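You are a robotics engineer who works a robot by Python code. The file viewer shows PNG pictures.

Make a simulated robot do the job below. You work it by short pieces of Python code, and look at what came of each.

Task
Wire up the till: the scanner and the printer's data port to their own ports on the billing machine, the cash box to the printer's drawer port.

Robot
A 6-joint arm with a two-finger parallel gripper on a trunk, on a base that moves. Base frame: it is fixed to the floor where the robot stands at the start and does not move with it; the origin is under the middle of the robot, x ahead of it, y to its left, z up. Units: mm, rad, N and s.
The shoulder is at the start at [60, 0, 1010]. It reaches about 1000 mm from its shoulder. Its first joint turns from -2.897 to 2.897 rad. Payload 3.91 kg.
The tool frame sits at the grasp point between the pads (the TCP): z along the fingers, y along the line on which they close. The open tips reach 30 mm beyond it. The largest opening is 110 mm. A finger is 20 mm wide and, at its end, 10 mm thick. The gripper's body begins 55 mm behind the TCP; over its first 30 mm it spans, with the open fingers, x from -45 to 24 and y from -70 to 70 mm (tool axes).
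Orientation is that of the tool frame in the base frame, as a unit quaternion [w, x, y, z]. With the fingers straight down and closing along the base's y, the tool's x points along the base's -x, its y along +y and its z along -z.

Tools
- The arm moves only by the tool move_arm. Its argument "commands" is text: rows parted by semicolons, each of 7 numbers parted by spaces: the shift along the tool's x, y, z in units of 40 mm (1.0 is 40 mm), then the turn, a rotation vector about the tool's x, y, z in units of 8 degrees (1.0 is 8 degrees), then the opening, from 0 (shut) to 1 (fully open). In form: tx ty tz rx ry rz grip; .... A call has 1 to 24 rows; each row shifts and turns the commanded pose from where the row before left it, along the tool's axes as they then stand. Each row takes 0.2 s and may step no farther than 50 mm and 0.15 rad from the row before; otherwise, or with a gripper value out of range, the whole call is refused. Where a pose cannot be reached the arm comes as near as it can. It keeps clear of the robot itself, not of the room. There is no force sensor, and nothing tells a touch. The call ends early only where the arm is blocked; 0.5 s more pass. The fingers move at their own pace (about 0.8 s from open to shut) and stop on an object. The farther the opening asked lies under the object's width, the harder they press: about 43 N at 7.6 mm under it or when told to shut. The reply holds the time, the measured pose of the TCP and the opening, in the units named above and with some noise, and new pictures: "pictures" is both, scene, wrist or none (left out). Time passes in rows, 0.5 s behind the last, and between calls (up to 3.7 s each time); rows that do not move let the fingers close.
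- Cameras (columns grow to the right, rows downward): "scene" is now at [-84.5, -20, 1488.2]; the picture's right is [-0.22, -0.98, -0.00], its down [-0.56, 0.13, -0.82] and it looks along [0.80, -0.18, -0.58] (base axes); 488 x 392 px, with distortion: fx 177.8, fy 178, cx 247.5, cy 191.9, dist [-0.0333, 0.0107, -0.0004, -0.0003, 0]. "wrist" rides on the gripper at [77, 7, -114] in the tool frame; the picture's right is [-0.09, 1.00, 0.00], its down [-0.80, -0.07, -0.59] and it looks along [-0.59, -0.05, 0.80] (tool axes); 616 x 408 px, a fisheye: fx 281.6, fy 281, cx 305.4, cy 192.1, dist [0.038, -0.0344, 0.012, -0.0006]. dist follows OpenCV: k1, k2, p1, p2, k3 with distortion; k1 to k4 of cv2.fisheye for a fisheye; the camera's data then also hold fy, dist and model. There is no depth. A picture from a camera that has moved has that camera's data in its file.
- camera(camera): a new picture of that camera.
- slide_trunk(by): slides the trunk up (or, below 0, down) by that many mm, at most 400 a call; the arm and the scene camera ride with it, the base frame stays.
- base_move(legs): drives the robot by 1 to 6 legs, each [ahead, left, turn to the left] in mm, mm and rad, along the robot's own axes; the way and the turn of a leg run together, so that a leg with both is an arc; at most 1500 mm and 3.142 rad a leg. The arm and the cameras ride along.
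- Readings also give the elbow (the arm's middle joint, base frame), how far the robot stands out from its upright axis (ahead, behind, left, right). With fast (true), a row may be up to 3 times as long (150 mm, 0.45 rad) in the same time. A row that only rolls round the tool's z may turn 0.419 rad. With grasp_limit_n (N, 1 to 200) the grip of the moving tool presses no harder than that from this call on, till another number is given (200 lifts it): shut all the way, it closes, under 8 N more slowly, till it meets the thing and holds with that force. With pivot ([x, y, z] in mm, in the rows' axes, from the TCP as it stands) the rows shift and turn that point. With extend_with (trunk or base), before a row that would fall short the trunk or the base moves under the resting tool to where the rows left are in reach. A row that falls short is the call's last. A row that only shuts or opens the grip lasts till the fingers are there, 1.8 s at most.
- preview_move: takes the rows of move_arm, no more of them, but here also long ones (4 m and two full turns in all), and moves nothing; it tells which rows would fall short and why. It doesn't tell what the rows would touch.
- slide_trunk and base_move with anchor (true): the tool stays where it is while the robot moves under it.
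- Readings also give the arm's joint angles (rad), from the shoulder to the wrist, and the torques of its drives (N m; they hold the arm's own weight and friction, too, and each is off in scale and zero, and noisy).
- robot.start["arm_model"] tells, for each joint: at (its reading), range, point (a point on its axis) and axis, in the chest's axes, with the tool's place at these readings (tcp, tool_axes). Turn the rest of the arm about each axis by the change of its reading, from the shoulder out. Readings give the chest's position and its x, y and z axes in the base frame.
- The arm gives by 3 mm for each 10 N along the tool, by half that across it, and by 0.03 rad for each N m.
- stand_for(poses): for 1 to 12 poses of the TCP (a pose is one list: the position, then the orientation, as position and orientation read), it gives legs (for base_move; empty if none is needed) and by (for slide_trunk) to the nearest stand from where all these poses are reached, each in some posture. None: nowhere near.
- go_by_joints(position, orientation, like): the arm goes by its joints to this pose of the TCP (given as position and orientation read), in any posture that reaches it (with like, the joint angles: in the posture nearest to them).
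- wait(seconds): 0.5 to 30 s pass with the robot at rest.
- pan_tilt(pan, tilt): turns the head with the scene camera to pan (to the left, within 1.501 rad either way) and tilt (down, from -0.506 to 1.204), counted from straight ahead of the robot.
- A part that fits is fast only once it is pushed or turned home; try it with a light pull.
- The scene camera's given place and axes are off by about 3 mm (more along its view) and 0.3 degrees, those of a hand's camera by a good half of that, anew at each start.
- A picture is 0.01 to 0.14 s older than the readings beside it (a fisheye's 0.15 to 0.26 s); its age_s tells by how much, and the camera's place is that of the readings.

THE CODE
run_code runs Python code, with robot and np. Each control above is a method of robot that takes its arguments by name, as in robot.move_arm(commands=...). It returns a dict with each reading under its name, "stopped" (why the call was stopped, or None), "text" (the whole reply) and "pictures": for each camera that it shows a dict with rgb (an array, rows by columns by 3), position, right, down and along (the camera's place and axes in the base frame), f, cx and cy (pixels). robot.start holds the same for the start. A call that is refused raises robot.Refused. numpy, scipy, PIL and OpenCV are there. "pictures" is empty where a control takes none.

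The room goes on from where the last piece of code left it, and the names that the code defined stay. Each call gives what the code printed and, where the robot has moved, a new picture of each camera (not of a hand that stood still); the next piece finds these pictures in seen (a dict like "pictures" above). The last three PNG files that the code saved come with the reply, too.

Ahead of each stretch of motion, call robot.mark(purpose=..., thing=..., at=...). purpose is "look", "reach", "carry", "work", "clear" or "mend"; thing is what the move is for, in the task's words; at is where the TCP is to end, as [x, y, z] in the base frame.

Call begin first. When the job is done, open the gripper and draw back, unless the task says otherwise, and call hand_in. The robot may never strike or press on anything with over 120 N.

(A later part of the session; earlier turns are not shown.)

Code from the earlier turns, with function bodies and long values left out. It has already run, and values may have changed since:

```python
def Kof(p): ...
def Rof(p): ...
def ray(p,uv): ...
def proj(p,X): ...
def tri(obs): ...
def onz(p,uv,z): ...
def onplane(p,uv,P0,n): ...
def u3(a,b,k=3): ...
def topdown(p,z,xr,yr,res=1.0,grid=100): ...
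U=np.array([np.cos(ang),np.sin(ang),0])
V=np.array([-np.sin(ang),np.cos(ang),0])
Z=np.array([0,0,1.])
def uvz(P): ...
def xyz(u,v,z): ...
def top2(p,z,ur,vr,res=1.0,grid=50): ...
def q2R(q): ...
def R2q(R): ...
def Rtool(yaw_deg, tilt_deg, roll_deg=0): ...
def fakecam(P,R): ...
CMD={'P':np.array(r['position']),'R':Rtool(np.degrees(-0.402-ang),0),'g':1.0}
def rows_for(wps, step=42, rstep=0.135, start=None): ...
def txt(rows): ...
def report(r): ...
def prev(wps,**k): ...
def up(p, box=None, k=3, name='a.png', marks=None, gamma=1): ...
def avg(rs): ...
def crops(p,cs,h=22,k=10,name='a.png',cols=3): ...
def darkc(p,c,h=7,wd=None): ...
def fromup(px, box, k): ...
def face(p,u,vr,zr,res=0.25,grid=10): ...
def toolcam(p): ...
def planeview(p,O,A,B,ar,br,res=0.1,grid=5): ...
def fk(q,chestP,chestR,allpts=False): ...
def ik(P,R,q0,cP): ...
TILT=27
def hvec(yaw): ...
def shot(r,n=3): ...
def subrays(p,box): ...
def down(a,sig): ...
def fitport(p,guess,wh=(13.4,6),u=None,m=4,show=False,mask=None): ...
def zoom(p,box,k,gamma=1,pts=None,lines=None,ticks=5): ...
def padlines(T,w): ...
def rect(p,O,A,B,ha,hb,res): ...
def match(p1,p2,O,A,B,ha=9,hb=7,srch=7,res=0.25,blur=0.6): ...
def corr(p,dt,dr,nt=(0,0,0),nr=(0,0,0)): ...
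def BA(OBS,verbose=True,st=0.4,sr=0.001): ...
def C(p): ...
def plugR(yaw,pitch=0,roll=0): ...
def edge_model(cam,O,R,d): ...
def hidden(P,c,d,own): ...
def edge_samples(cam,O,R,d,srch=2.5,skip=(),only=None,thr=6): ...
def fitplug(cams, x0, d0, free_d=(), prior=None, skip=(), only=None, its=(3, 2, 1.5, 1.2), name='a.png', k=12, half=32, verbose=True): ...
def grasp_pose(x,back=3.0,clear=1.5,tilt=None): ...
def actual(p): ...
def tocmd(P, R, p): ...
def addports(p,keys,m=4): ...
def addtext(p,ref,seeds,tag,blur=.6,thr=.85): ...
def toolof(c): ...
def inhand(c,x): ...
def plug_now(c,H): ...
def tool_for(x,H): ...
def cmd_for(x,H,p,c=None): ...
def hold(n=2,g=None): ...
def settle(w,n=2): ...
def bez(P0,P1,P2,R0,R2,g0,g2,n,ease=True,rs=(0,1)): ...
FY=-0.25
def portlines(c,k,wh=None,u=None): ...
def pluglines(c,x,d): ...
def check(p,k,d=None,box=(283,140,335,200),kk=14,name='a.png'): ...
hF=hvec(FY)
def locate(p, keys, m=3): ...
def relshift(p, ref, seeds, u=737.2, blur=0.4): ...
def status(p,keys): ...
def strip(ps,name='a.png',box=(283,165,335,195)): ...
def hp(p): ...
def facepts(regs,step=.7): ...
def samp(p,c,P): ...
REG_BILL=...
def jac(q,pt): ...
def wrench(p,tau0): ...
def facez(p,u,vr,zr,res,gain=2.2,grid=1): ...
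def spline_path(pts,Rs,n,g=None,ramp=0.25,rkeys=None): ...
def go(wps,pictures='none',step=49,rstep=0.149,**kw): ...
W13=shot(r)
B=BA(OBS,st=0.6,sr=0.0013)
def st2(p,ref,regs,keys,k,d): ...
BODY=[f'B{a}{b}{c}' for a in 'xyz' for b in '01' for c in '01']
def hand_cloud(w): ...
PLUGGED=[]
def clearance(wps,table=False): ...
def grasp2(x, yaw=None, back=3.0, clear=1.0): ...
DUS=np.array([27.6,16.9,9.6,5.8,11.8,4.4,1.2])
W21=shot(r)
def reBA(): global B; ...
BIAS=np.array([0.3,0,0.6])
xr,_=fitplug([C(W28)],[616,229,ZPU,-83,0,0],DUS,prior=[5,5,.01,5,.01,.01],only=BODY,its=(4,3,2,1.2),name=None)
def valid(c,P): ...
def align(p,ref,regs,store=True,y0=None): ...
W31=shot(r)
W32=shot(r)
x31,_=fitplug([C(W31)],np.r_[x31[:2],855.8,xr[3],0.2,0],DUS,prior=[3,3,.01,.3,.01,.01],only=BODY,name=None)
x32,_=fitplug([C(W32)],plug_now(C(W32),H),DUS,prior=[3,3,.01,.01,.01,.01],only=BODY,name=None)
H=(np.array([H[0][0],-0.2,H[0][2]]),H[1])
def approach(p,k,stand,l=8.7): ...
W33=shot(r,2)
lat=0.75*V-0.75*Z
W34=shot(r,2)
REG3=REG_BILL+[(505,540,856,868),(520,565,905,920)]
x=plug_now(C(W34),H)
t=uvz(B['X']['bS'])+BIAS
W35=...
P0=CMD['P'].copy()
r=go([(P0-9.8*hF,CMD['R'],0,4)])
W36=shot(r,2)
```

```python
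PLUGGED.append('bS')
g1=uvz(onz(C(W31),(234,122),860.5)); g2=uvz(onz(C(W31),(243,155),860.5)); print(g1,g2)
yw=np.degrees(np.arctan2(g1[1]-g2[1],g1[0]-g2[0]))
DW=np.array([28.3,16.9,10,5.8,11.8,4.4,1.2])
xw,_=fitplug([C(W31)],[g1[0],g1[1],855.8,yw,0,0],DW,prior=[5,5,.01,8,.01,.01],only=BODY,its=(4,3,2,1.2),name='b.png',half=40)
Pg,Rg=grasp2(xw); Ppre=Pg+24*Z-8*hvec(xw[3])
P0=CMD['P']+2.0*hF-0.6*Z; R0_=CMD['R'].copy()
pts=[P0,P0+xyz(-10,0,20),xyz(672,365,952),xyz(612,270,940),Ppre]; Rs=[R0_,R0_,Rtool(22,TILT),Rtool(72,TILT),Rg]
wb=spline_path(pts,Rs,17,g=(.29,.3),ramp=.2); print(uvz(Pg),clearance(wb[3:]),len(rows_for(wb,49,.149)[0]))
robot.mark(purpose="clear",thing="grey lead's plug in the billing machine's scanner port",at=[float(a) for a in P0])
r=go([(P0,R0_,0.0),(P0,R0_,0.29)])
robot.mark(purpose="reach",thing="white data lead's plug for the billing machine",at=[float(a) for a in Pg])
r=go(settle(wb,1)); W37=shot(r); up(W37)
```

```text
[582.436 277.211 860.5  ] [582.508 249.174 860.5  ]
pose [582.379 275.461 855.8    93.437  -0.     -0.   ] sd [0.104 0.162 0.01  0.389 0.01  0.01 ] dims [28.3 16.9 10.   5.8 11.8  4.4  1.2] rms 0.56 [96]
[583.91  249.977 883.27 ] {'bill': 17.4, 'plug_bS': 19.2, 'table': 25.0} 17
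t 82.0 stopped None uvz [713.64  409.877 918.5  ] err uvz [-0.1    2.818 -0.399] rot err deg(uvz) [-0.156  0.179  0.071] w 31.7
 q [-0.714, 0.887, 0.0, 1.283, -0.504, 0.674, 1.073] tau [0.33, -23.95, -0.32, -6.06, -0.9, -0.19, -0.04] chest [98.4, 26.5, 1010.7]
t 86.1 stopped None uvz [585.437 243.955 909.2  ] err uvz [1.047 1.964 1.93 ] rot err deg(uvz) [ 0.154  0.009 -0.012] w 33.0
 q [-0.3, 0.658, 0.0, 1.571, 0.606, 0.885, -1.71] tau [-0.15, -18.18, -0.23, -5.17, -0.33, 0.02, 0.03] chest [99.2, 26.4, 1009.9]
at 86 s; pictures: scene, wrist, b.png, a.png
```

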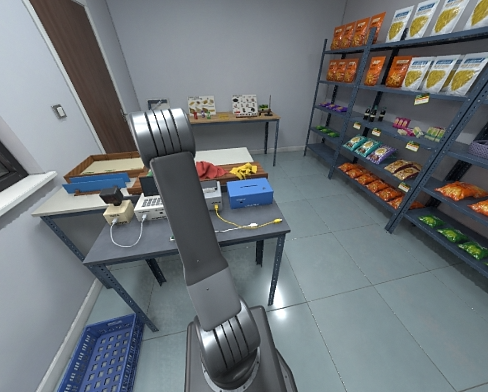

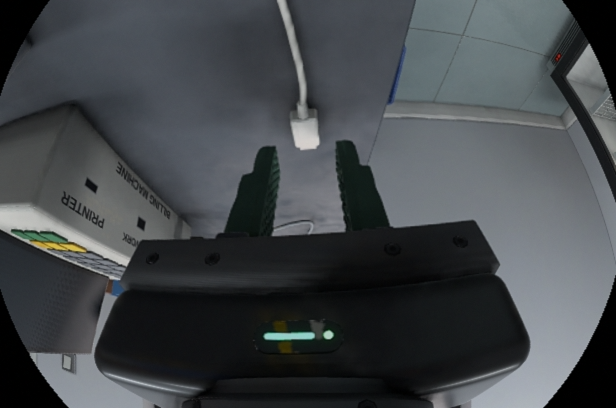

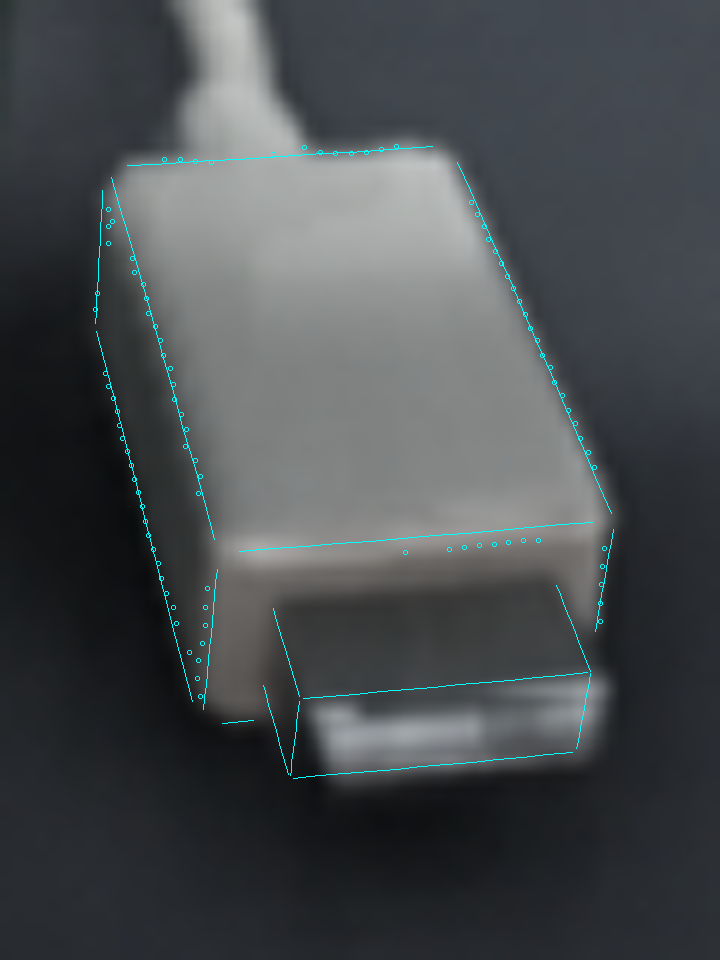

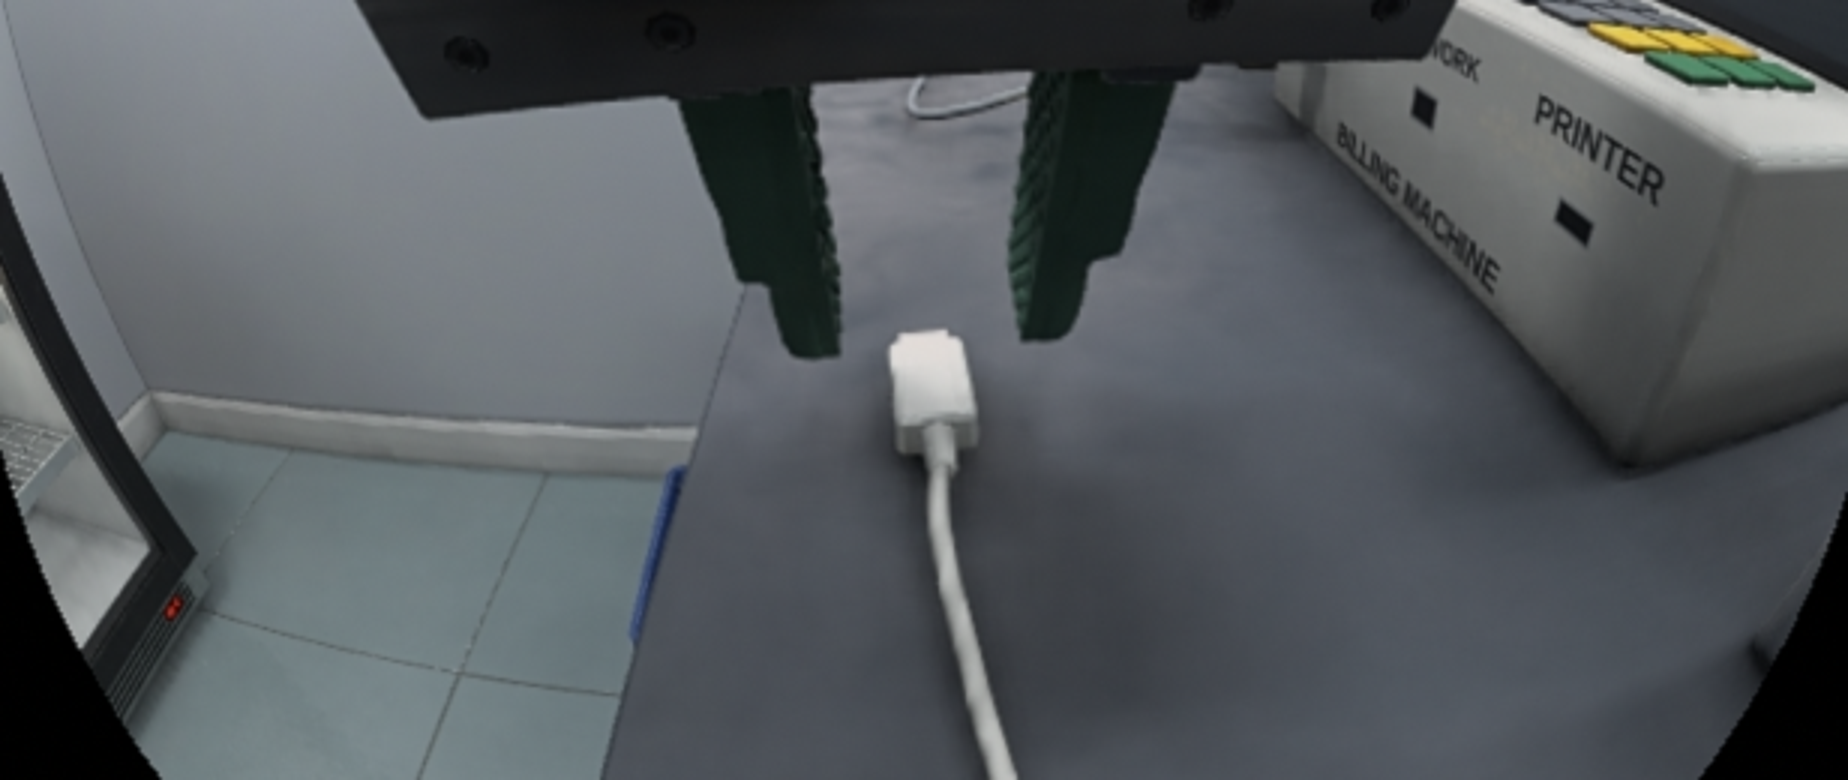

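```python
addports(W37,['net','bP'],m=5)
addtext(W37,W21,[(348,912),(335,912),(318,912),(270,912),(248,912),(340,862),(322,862),(300,862)],'c',blur=.9)
reBA()
xw2,dw2=fitplug([C(W31),C(W37)],xw,DW,free_d=(0,1,2),prior=[5,5,3,5,3,3],only=BODY,name='b.png',half=40,k=11)
xw1,_=fitplug([C(W37)],np.r_[xw[:2],855.8,xw[3],0,0],DW,prior=[5,5,.01,5,.01,.01],name=None)
Pg,Rg=grasp2(xw1,clear=1.4); Pa,Ra=toolof(C(W37)); Pc=CMD['P']+(Pg-Pa); Rc=Rg@Ra.T@CMD['R']; print(uvz(Pg),uvz(Pc))
```

```text
net [140.891 223.395] vs model [ 1.557 -0.395] size [12.761  9.333  0.593] res 3.0
bP [ 90.965 185.332] vs model [ 1.831 -0.62 ] size [13.318  5.775  0.574] res 2.0
348 912 None
335 912 None
318 912 (0.98, array([ 1.59, -0.56]))
270 912 (0.97, array([ 1.29, -0.63]))
248 912 (0.88, array([ 1.55, -0.71]))
340 862 (0.99, array([ 1.46, -0.54]))
322 862 (0.98, array([ 1.52, -0.42]))
300 862 (0.97, array([ 1.56, -0.59]))
dt [ 0.321 -2.744 -2.742] dr [-2.067 -3.388 -2.04 ] face [735.781   5.78  891.918] {'scan': [737.28, 541.93, 891.97], 'bS': [736.49, 407.05, 891.86], 'net': [735.95, 332.06, 891.91], 'bP': [735.48, 257.04, 891.99], 'pD': [734.96, 127.94, 891.93], 'pDr': [734.7, 55.82, 891.89], 'cash': [733.86, -78.43, 891.89]}
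pose [582.385 277.437 856.363  93.754   0.819  -0.481] sd [0.047 0.129 0.181 0.008 0.342 0.716] dims [29.905 16.598 10.398  5.8   11.8    4.4    1.2  ] rms 0.54 [105, 94]
pose [582.661 275.776 855.8    93.827   0.     -0.   ] sd [0.137 0.157 0.01  0.414 0.01  0.01 ] dims [28.3 16.9 10.   5.8 11.8  4.4  1.2] rms 0.6 [93]
[584.365 250.303 883.67 ] [584.489 249.678 882.543]
at 86 s; pictures: b.png
```

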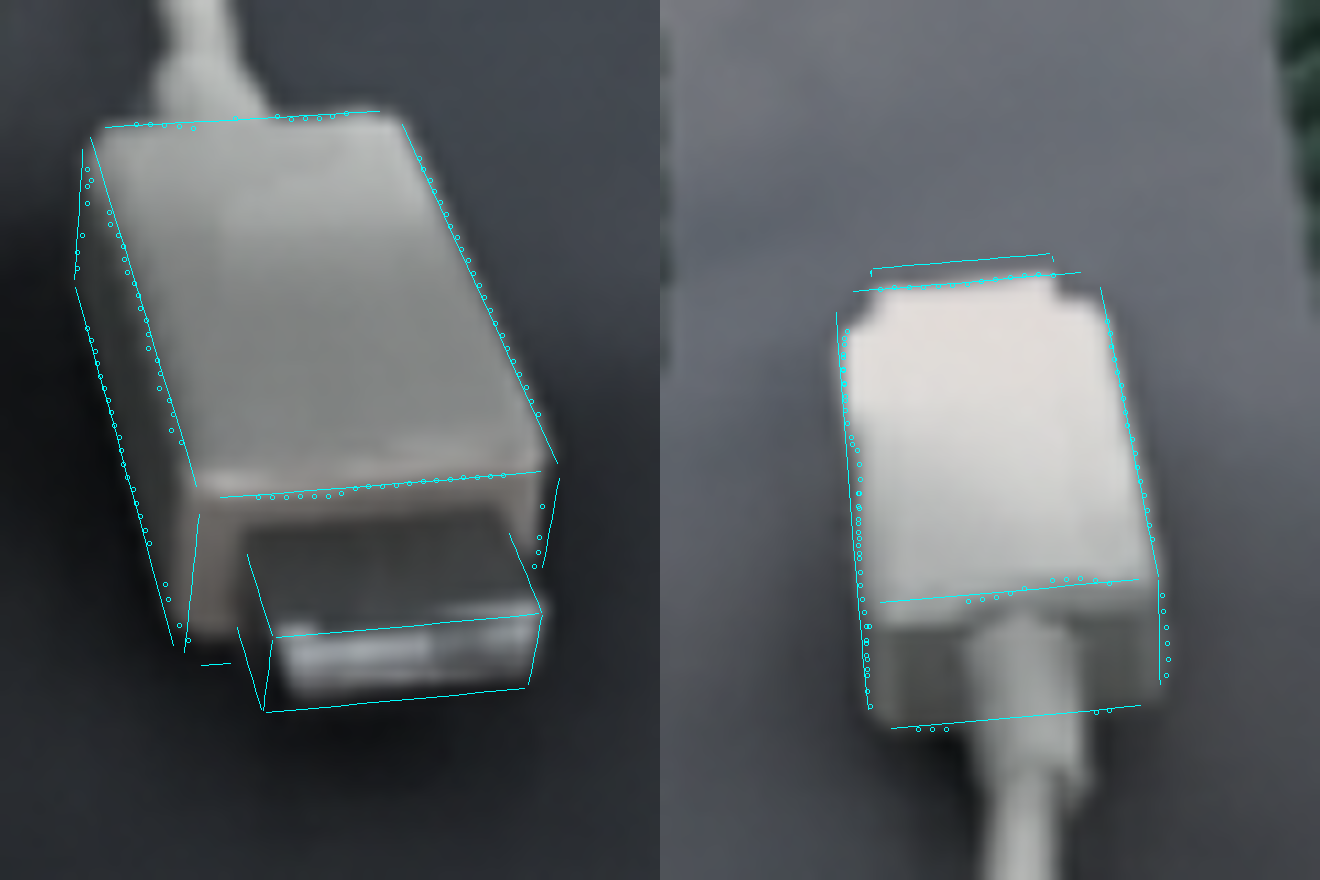

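```python
DW=np.array([28.0,16.9,9.8,5.8,11.8,4.4,1.2])
r=go([(Pc+7*Z,Rc,.3,20),(Pc,Rc,.3),(Pc,Rc,.3),(Pc,Rc,0)]); W38=shot(r)
locate(W38,['bP'],m=6); print(align(W38,W37,REG_BILL)); Pa,Ra=toolof(C(W38)); print(uvz(Pa))
x38,_=fitplug([C(W38)],np.r_[xw1[:2],855.75,xw1[3],0,0],DW,prior=[3,3,.01,.5,.01,.01],skip=('By11',),k=14,half=34)
H=inhand(C(W38),x38); print(H[0])
sc=seen['scene']; sc=robot.camera(camera='scene')['pictures']['scene']; top2(sc,857,(500,780),(-320,200),0.3,20).save('b.png')
```

```text
t 87.6 stopped None uvz [585.174 250.915 883.   ] err uvz [0.685 1.237 0.457] rot err deg(uvz) [-0.073  0.128  0.16 ] w 15.8
 q [-0.312, 0.712, 0.0, 1.571, 0.632, 0.841, -1.745] tau [-0.16, -18.66, -0.06, -4.98, -0.22, 0.14, 0.01] chest [99.3, 26.4, 1009.9]
(array([ 0.254, -0.301, -0.351, -0.453, -0.162, -0.806]), np.float64(0.2274398443884252))
[584.708 250.01  882.773]
pose [583.145 275.925 855.75   93.988   0.     -0.   ] sd [0.172 0.188 0.01  0.418 0.01  0.01 ] dims [28.  16.9  9.8  5.8 11.8  4.4  1.2] rms 0.56 [88]
[-10.885  -0.264  35.857]
at 88 s; pictures: scene, wrist, a.png, b.png
```

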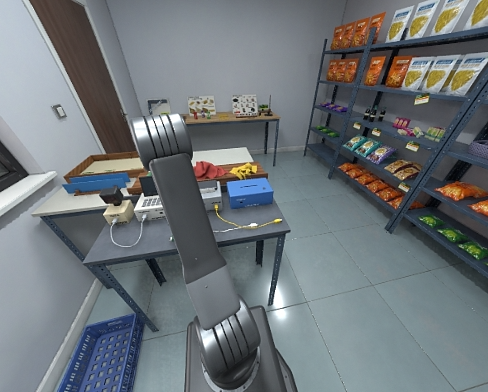

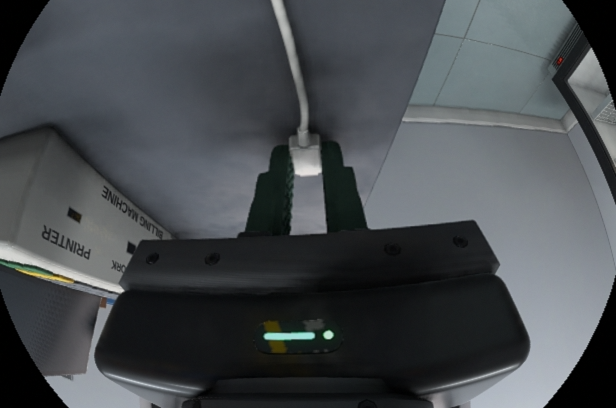

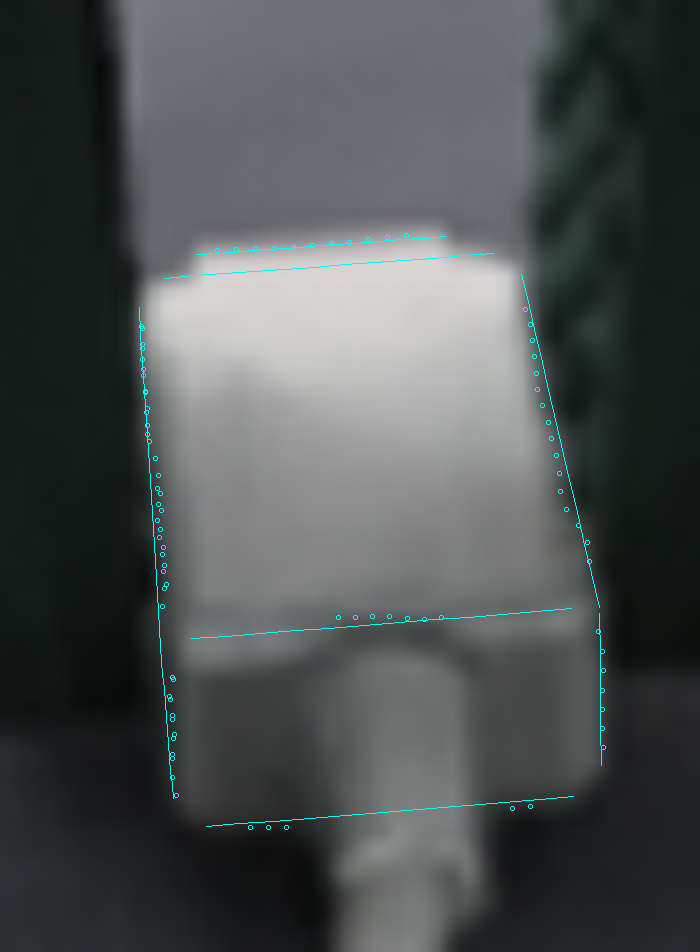

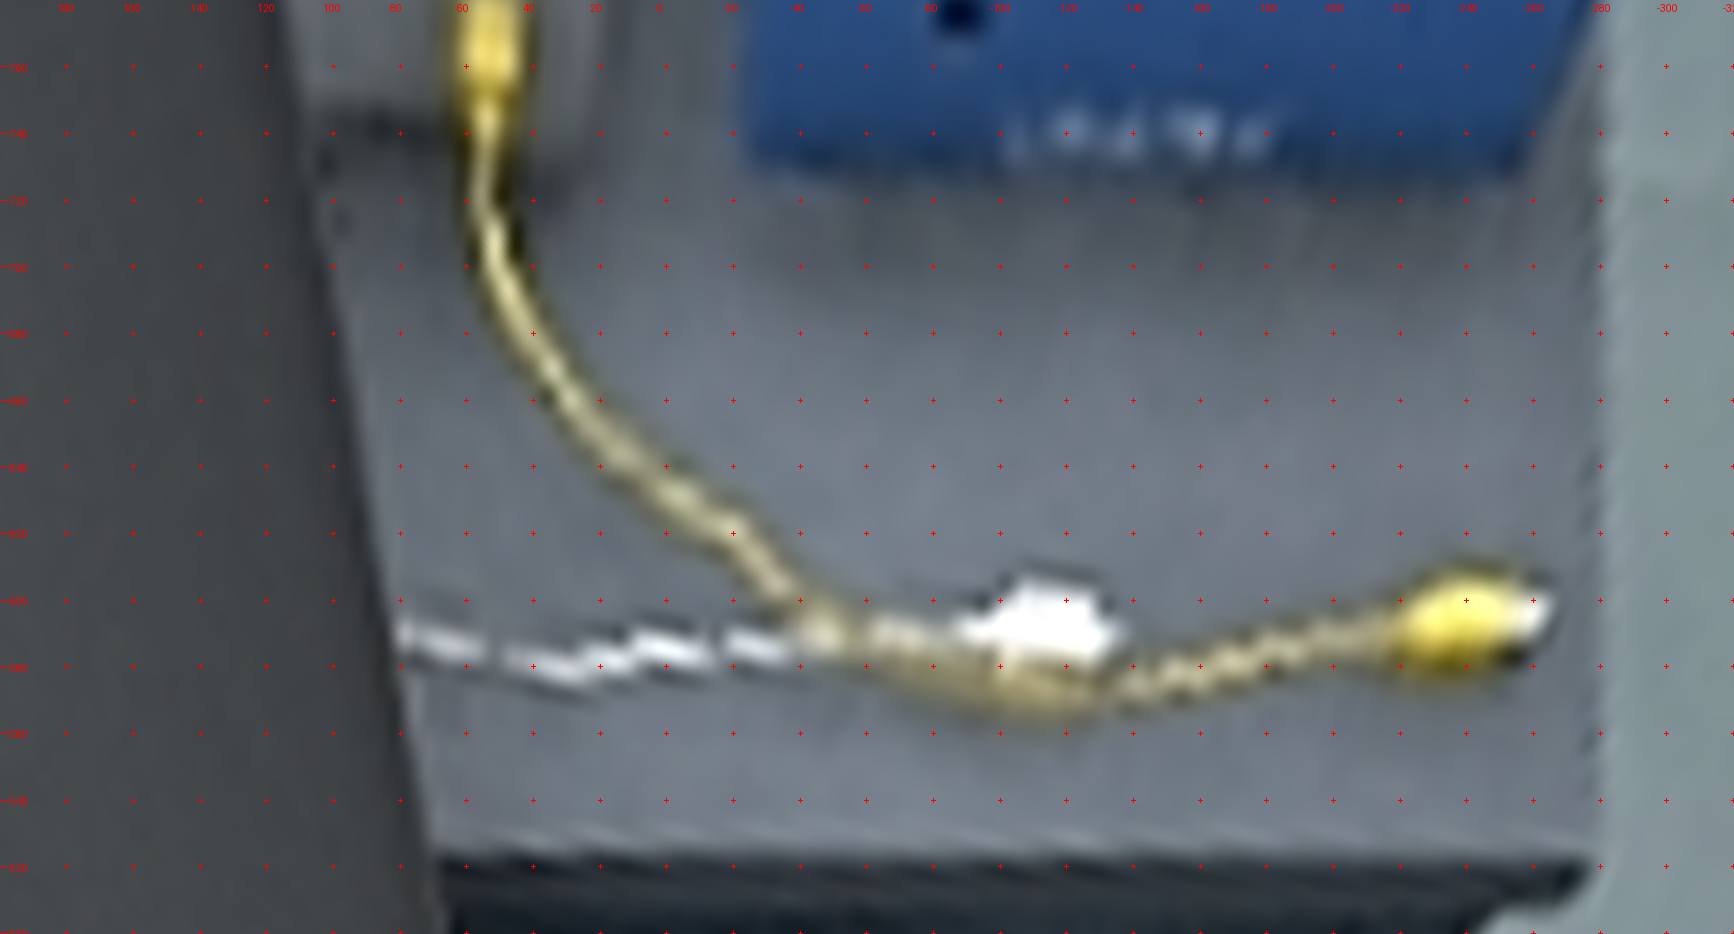

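```python
P0=CMD['P'].copy(); R0_=CMD['R'].copy()
pts=[P0,xyz(585,264,901),xyz(589,330,918),xyz(598,425,930)]; Rs=[R0_,R0_,Rtool(85,TILT),Rtool(72,TILT)]
w=spline_path(pts,Rs,10,ramp=.25); print(clearance(w))
robot.mark(purpose="carry",thing="white data lead, out from under the yellow cable",at=[float(a) for a in pts[-1]])
r=go(w,pictures='scene'); sc=r['pictures']['scene']; top2(sc,857,(500,780),(-320,250),0.33,20).save('b.png')
```

```text
{'table': 6.7}
t 90.2 stopped None uvz [597.88  425.106 930.8  ] err uvz [-0.12   0.106  0.8  ] rot err deg(uvz) [ 0.181 -0.055 -0.048] w 15.8
 q [-0.679, 0.702, 0.0, 1.428, 0.421, 0.648, -0.862] tau [0.58, -20.44, -0.37, -6.17, -0.44, -0.4, -0.02] chest [99.4, 26.6, 1009.8]
at 90 s; pictures: scene, wrist, b.png
```

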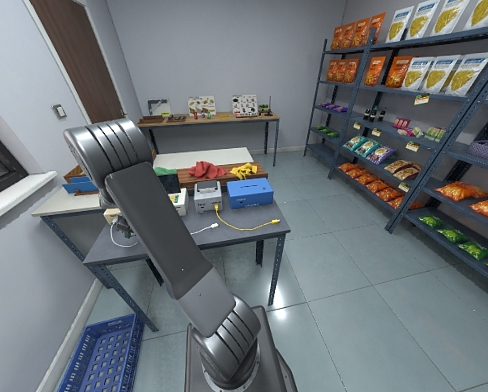

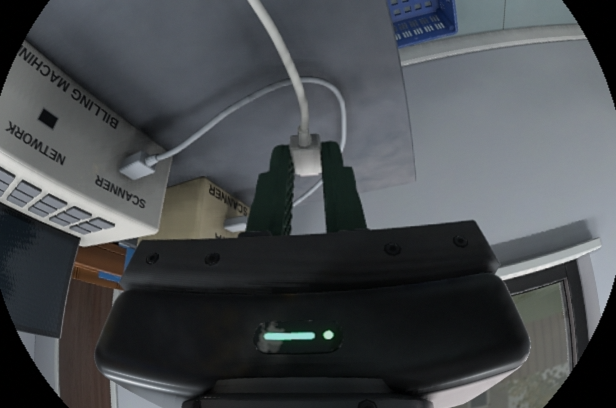

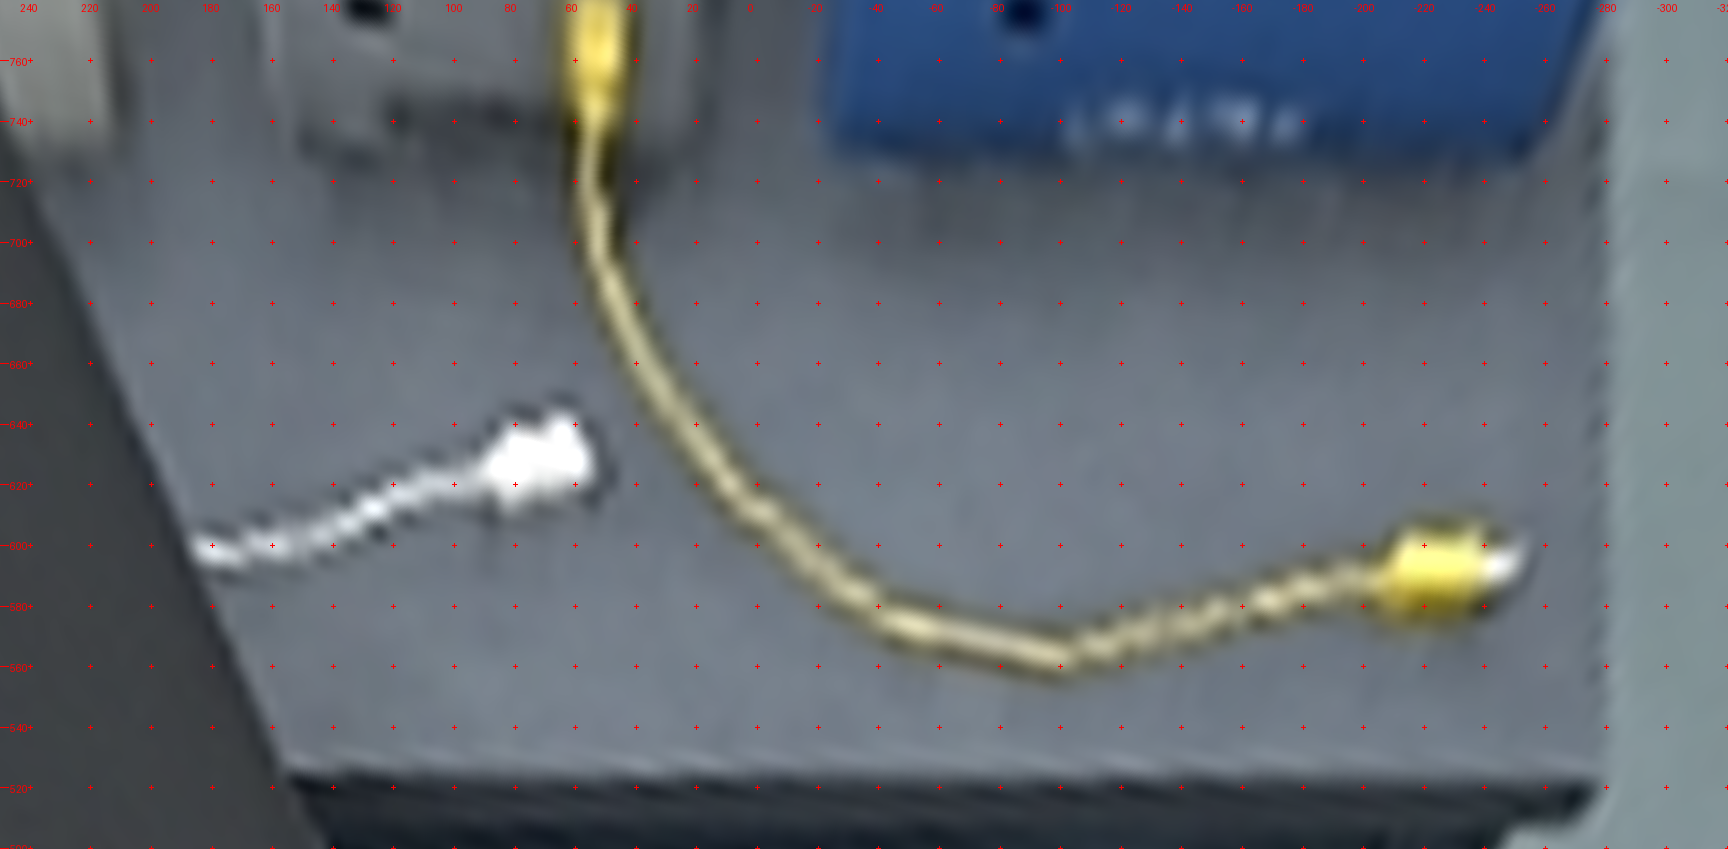

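```python
pt=uvz(B['X']['bP'])+BIAS
Pc,Rc=tool_for([pt[0]-21,pt[1]-1.0,pt[2]-0.3,FY,0,0],H); print(uvz(Pc))
P0=CMD['P'].copy(); R0_=CMD['R'].copy()
pts=[P0,xyz(622,428,943),xyz(648,405,950),xyz(664,345,943),xyz(676,280,926),Pc]
Rs=[R0_,Rtool(42,TILT),Rtool(12,TILT),Rtool(0,TILT),Rtool(-1,TILT),Rc]
w=spline_path(pts,Rs,17,ramp=.15); print(clearance(w),len(rows_for(w,49,.149)[0]))
robot.mark(purpose="carry",thing="white data lead's plug to the billing machine's printer port",at=[float(a) for a in Pc+21*U])
r=go(settle(w,1),pictures='scene'); W39=shot(r); up(W39)
sc=r['pictures']['scene']; top2(sc,857,(500,780),(-320,250),0.33,20).save('b.png')
```

```text
[688.82  256.412 919.308]
{'bill': 24.1} 21
t 94.9 stopped None uvz [688.302 258.559 919.5  ] err uvz [-0.518  2.147  0.192] rot err deg(uvz) [-0.263 -0.252  0.004] w 15.8
 q [-0.51, 0.717, 0.0, 1.635, -0.581, 0.435, 1.007] tau [0.15, -19.87, -0.32, -5.37, -0.85, -0.19, 0.0] chest [99.4, 26.2, 1009.8]
at 95 s; pictures: scene, wrist, a.png, b.png
```

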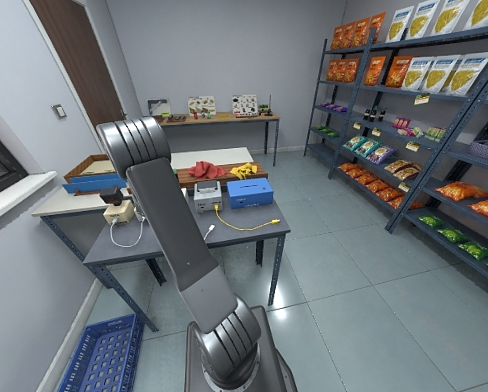

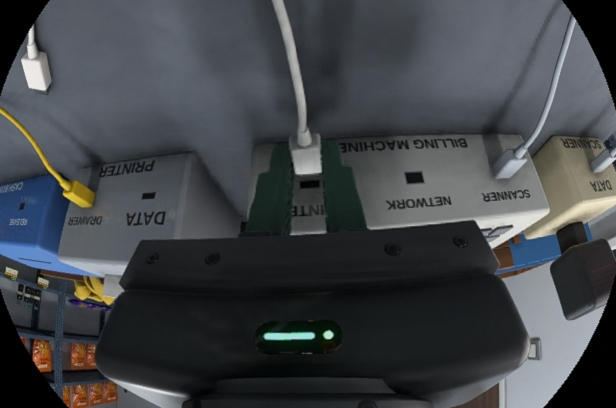

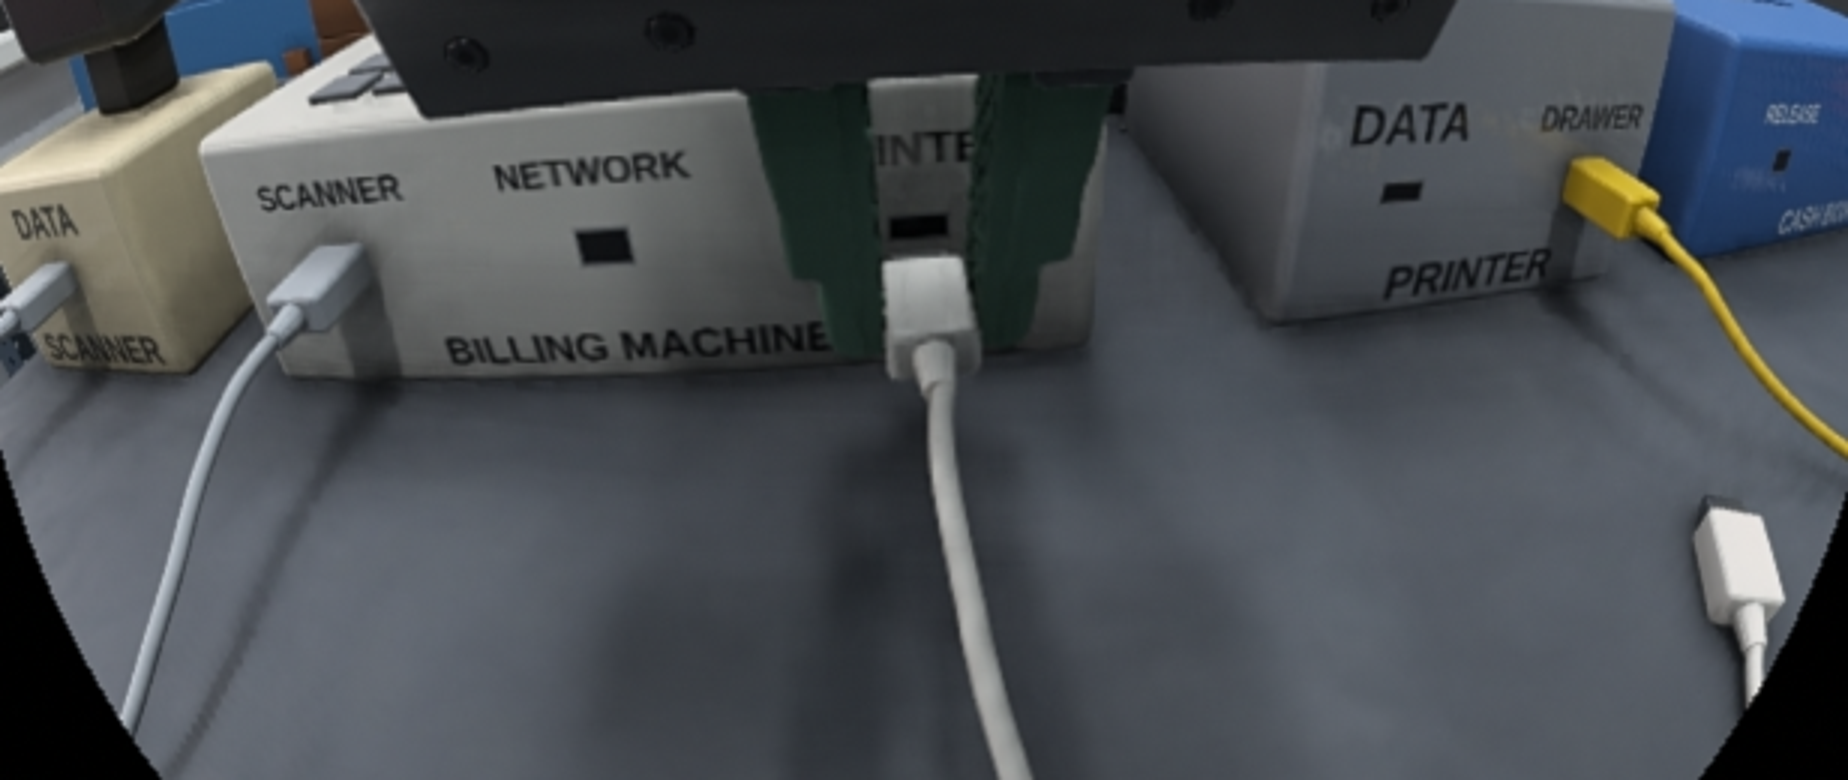

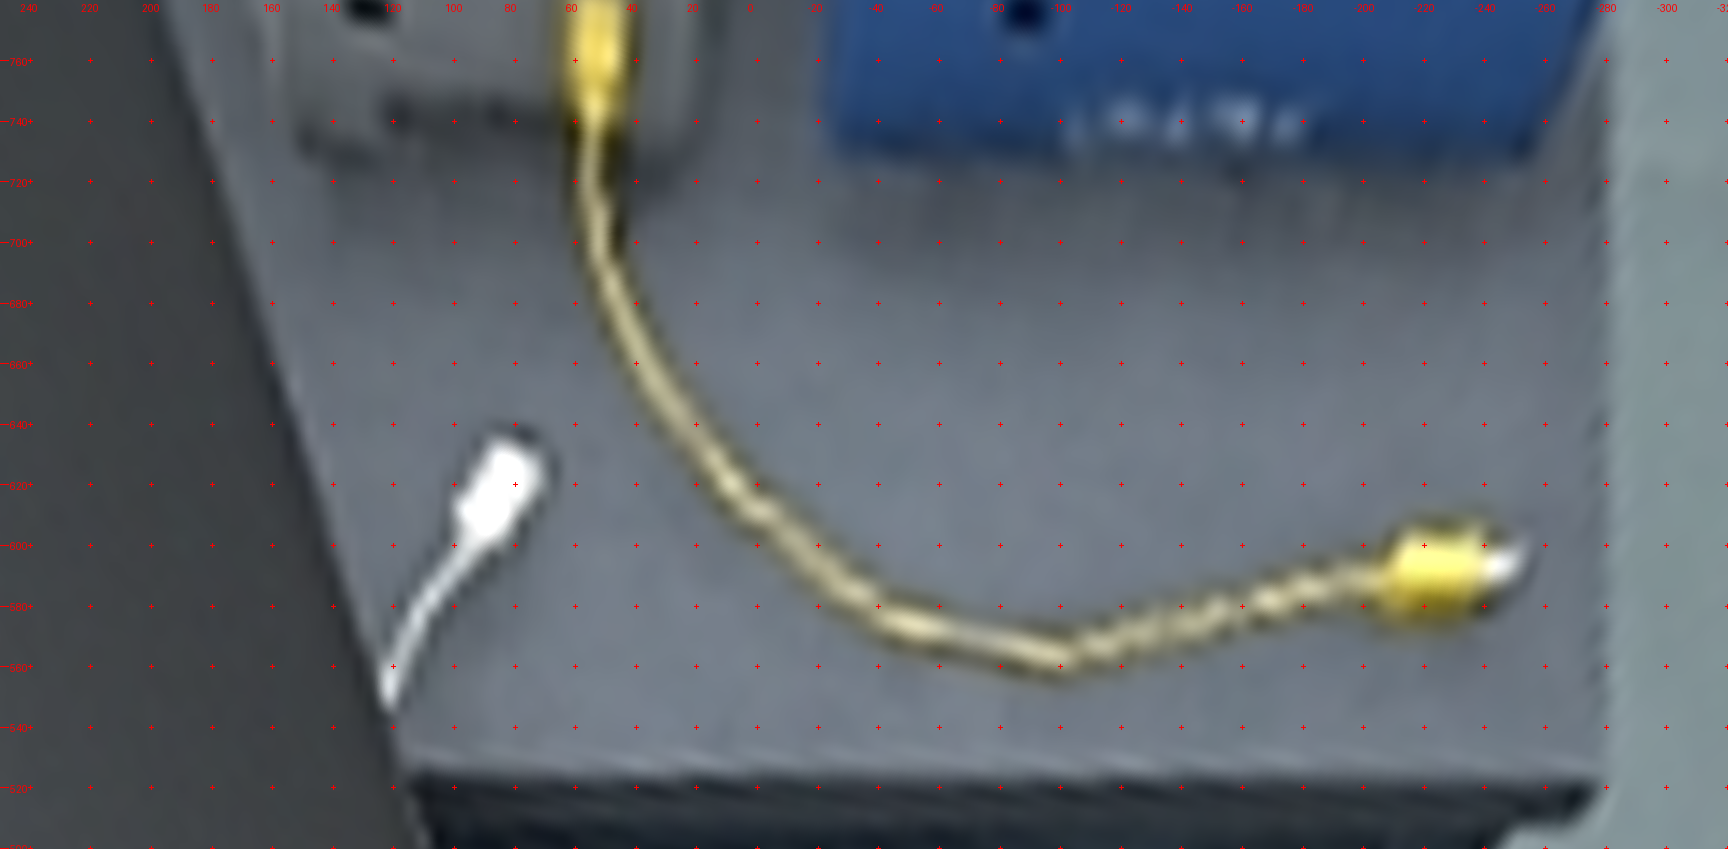

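```python
addports(W39,['net','pD','cash'],m=4); addports(W39,['bP'],m=1)
addtext(W39,W21,[(348,912),(335,912),(318,912),(340,862),(322,862),(300,862)],'c',blur=.9)
addtext(W39,W13,[(142,912),(120,912),(112,862)],'d',blur=.9)
reBA()
x0=plug_now(C(W39),H); print(x0)
x39,_=fitplug([C(W39)],x0,DW,prior=[3,3,.01,.01,.01,.01],only=BODY,name='b.png',k=14,half=34)
H=inhand(C(W39),(x39+x0)/2); H=(np.array([H[0][0],-0.2,H[0][2]]),H[1]); print(H[0],plug_now(C(W39),H))
robot.mark(purpose="work",thing="white lead's plug into the billing machine's printer port",at=[float(a) for a in CMD['P']+22*U])
r=go(approach(W39,'bP',2.0)); W40=shot(r,2); tau0=np.array(W40['tau'])
REG4=[(385,433,907,920),(305,360,905,920),(323,341,884,900),(282,388,856,868),(108,148,905,920),(119,137,886,898),(75,130,856,868),(250,265,906,919)]
st2(W40,W39,REG4,['net','pD'],'bP',DW)
```

```text
net [414.  177.2] vs model [-0.146  1.527] size [13.089  9.15   0.716] res 2.6
pD [148.1   195.415] vs model [0.624 1.904] size [12.989  5.342  0.515] res 1.7
cash [ 21.589 205.871] vs model [3.187 2.396] size [12.118  8.351  0.402] res 3.2
bP [309.22  183.689] vs model [-0.067  1.521] size [13.504  5.808  0.696] res 4.9
348 912 (0.97, array([-0.03,  1.19]))
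335 912 (0.98, array([-0.05,  1.23]))
318 912 (0.94, array([0.16, 1.28]))
340 862 (0.93, array([-0.01,  1.61]))
322 862 (0.84, array([-0.11,  1.77]))
300 862 (0.88, array([-0.27,  1.68]))
142 912 (0.96, array([0.75, 1.83]))
120 912 (0.96, array([0.8 , 1.82]))
112 862 (0.95, array([1.28, 2.26]))
dt [ 0.285 -2.648 -2.709] dr [-1.507 -3.174 -2.187] face [735.842   5.085 892.034] {'scan': [737.13, 541.88, 892.1], 'bS': [736.44, 407.11, 891.96], 'net': [735.92, 332.17, 892.03], 'bP': [735.54, 257.1, 892.06], 'pD': [735.04, 127.87, 892.07], 'pDr': [734.88, 55.81, 892.01], 'cash': [734.26, -78.54, 892.01]}
[712.131 257.682 892.878  -0.189   0.092  -0.18 ]
pose [712.112 257.729 892.878  -0.189   0.092  -0.18 ] sd [0.147 0.105 0.01  0.01  0.01  0.01 ] dims [28.  16.9  9.8  5.8 11.8  4.4  1.2] rms 0.85 [83]
[-10.876  -0.2    35.853] [712.121 257.746 892.878  -0.189   0.092  -0.18 ]
delta [13.066 -0.7   -0.179]
t 95.7 stopped None uvz [700.934 256.249 919.1  ] err uvz [-0.952  0.536 -0.029] rot err deg(uvz) [0.166 0.149 0.12 ] w 15.8
 q [-0.496, 0.738, 0.0, 1.581, -0.508, 0.456, 0.925] tau [-0.15, -20.64, -0.3, -5.51, -0.94, -0.35, 0.01] chest [99.6, 26.2, 1009.8]
plug [724.261 255.954 892.84   -0.021  -0.223   0.336] port [735.544 257.103 892.056] fit 0.22
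push F uvz [0. 0. 0.] M about tip [0. 0. 0.] | force-only at tip [0. 0. 0.] resid [0. 0. 0. 0. 0. 0.]
at 96 s; pictures: scene, wrist, b.png, a.png
```

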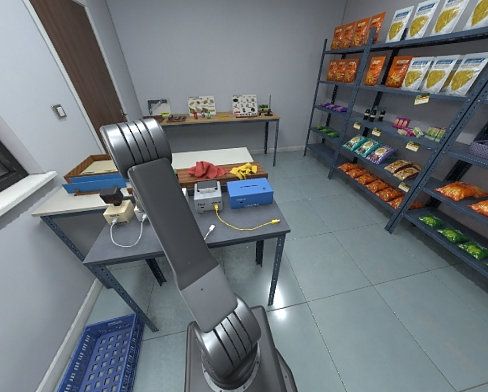

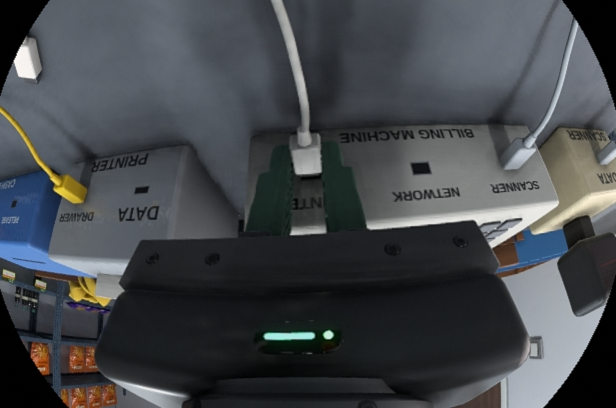

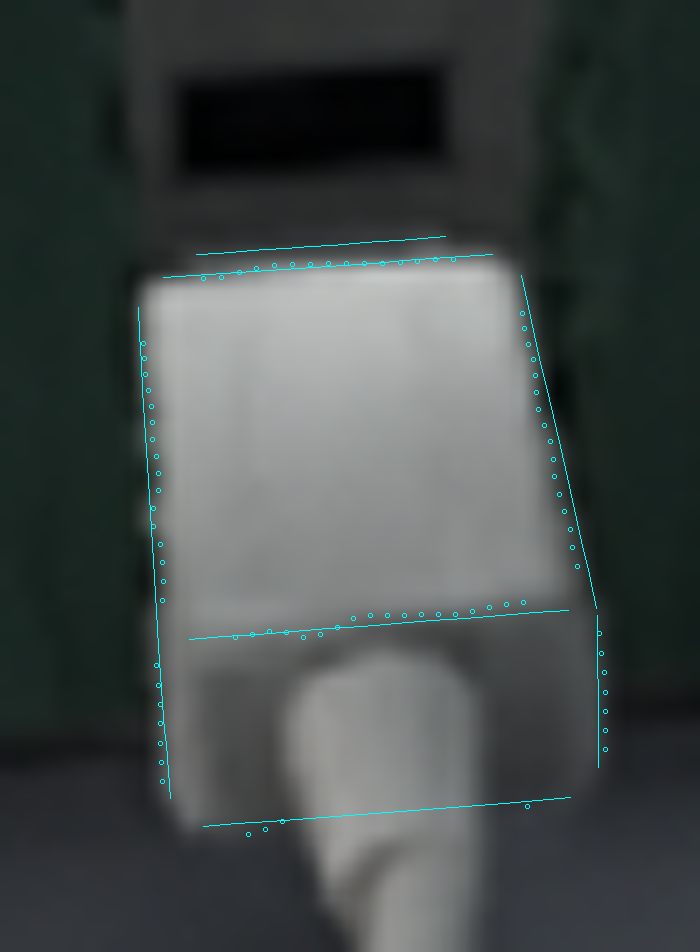

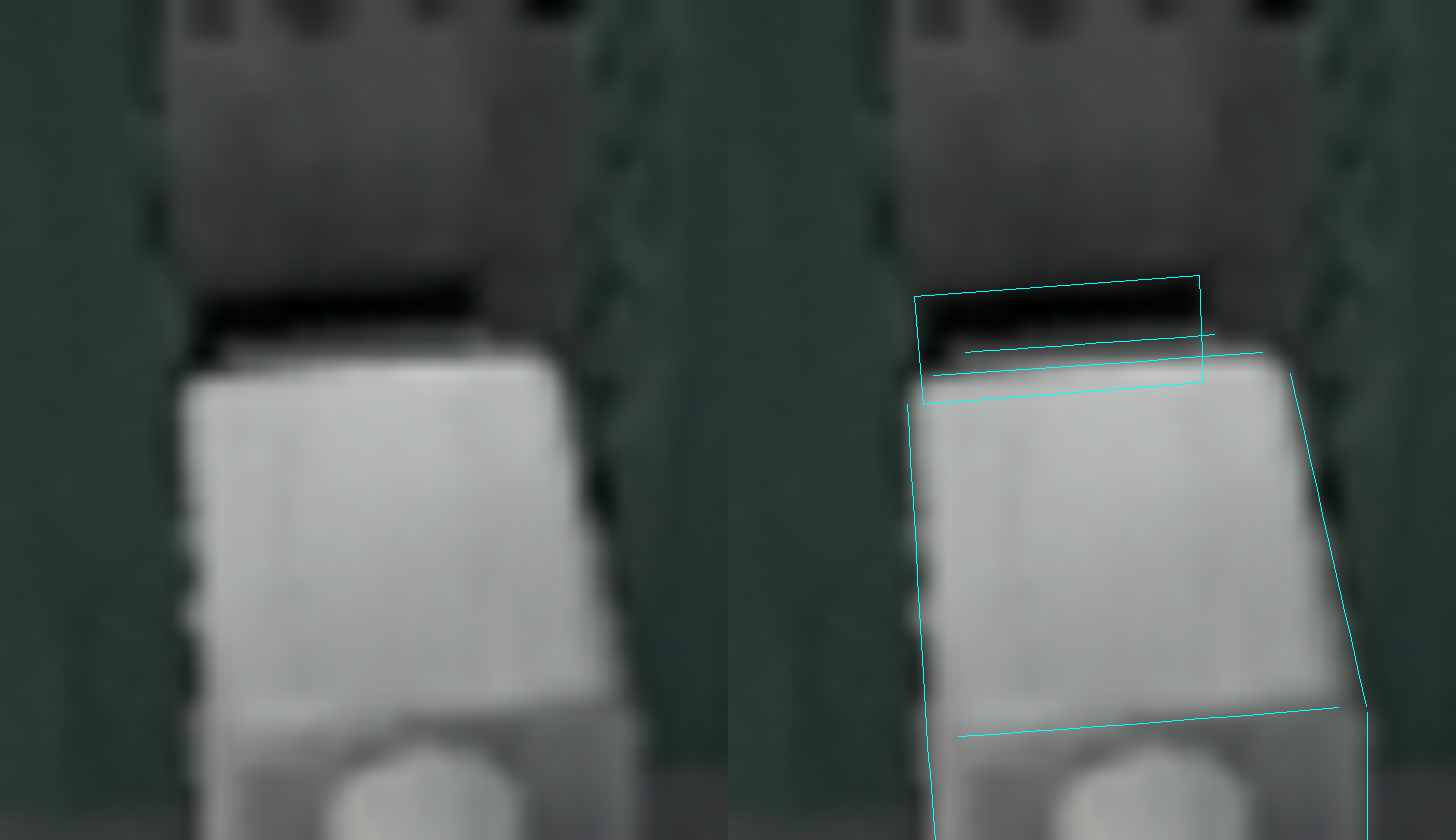

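```python
def insert(p,k,regs,keys,d,lat,first=8.5,extra=5.0,need=7.3):
    P0=CMD['P'].copy()
    r=go([(P0+1.0*hF+lat,CMD['R'],0),(P0+first*hF+lat,CMD['R'],0,2.5)]); a=shot(r,2); st2(a,p,regs,keys,k,d)
    x=plug_now(C(a),H); t=uvz(B['X'][k])+BIAS
    if x[0]<t[0]-need: print('NOT ENTERED'); return a
    P0=CMD['P'].copy(); r=go([(P0+(t[0]-x[0]+extra)*hF,CMD['R'],0,2.5)]); b=shot(r,2); st2(b,a,regs,keys,k,d); return b
W41=insert(W40,'bP',REG4,['net','pD'],DW,1.1*V-0.4*Z)
```

```text
t 96.8 stopped None uvz [704.505 256.8   918.6  ] err uvz [-5.88   0.025 -0.129] rot err deg(uvz) [-0.141  0.542  0.046] w 15.8
 q [-0.494, 0.747, 0.0, 1.562, -0.496, 0.469, 0.909] tau [1.81, -20.19, -0.41, -8.61, -1.43, -1.24, -0.07] chest [98.7, 26.2, 1009.9]
plug [729.689 257.139 892.783  -0.093  -0.469   0.274] port [735.544 257.103 892.056] fit 0.2
push F uvz [10.692 -0.214 -1.215] M about tip [0.296 1.065 0.239] | force-only at tip [ 9.486 -0.21  -2.274] resid [-0.003  0.008 -0.09   0.202  0.125 -0.082]
t 98.1 stopped None uvz [710.585 257.339 919.1  ] err uvz [-10.956   0.612   0.371] rot err deg(uvz) [-0.125  1.027  0.074] w 15.8
 q [-0.487, 0.759, 0.0, 1.525, -0.454, 0.496, 0.864] tau [4.84, -20.22, -0.07, -12.1, -2.85, -2.97, -0.09] chest [97.0, 29.0, 1009.5]
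plug [735.621 256.784 892.757  -0.259  -1.032   0.099] port [735.544 257.103 892.056] fit 0.22
push F uvz [19.862 -2.175 -5.056] M about tip [ 0.038 -0.905  0.176] | force-only at tip [21.022 -1.473 -4.067] resid [ 0.03  -0.033  0.179 -0.223 -0.303 -0.125]
at 98 s; pictures: scene, wrist, a.png
```

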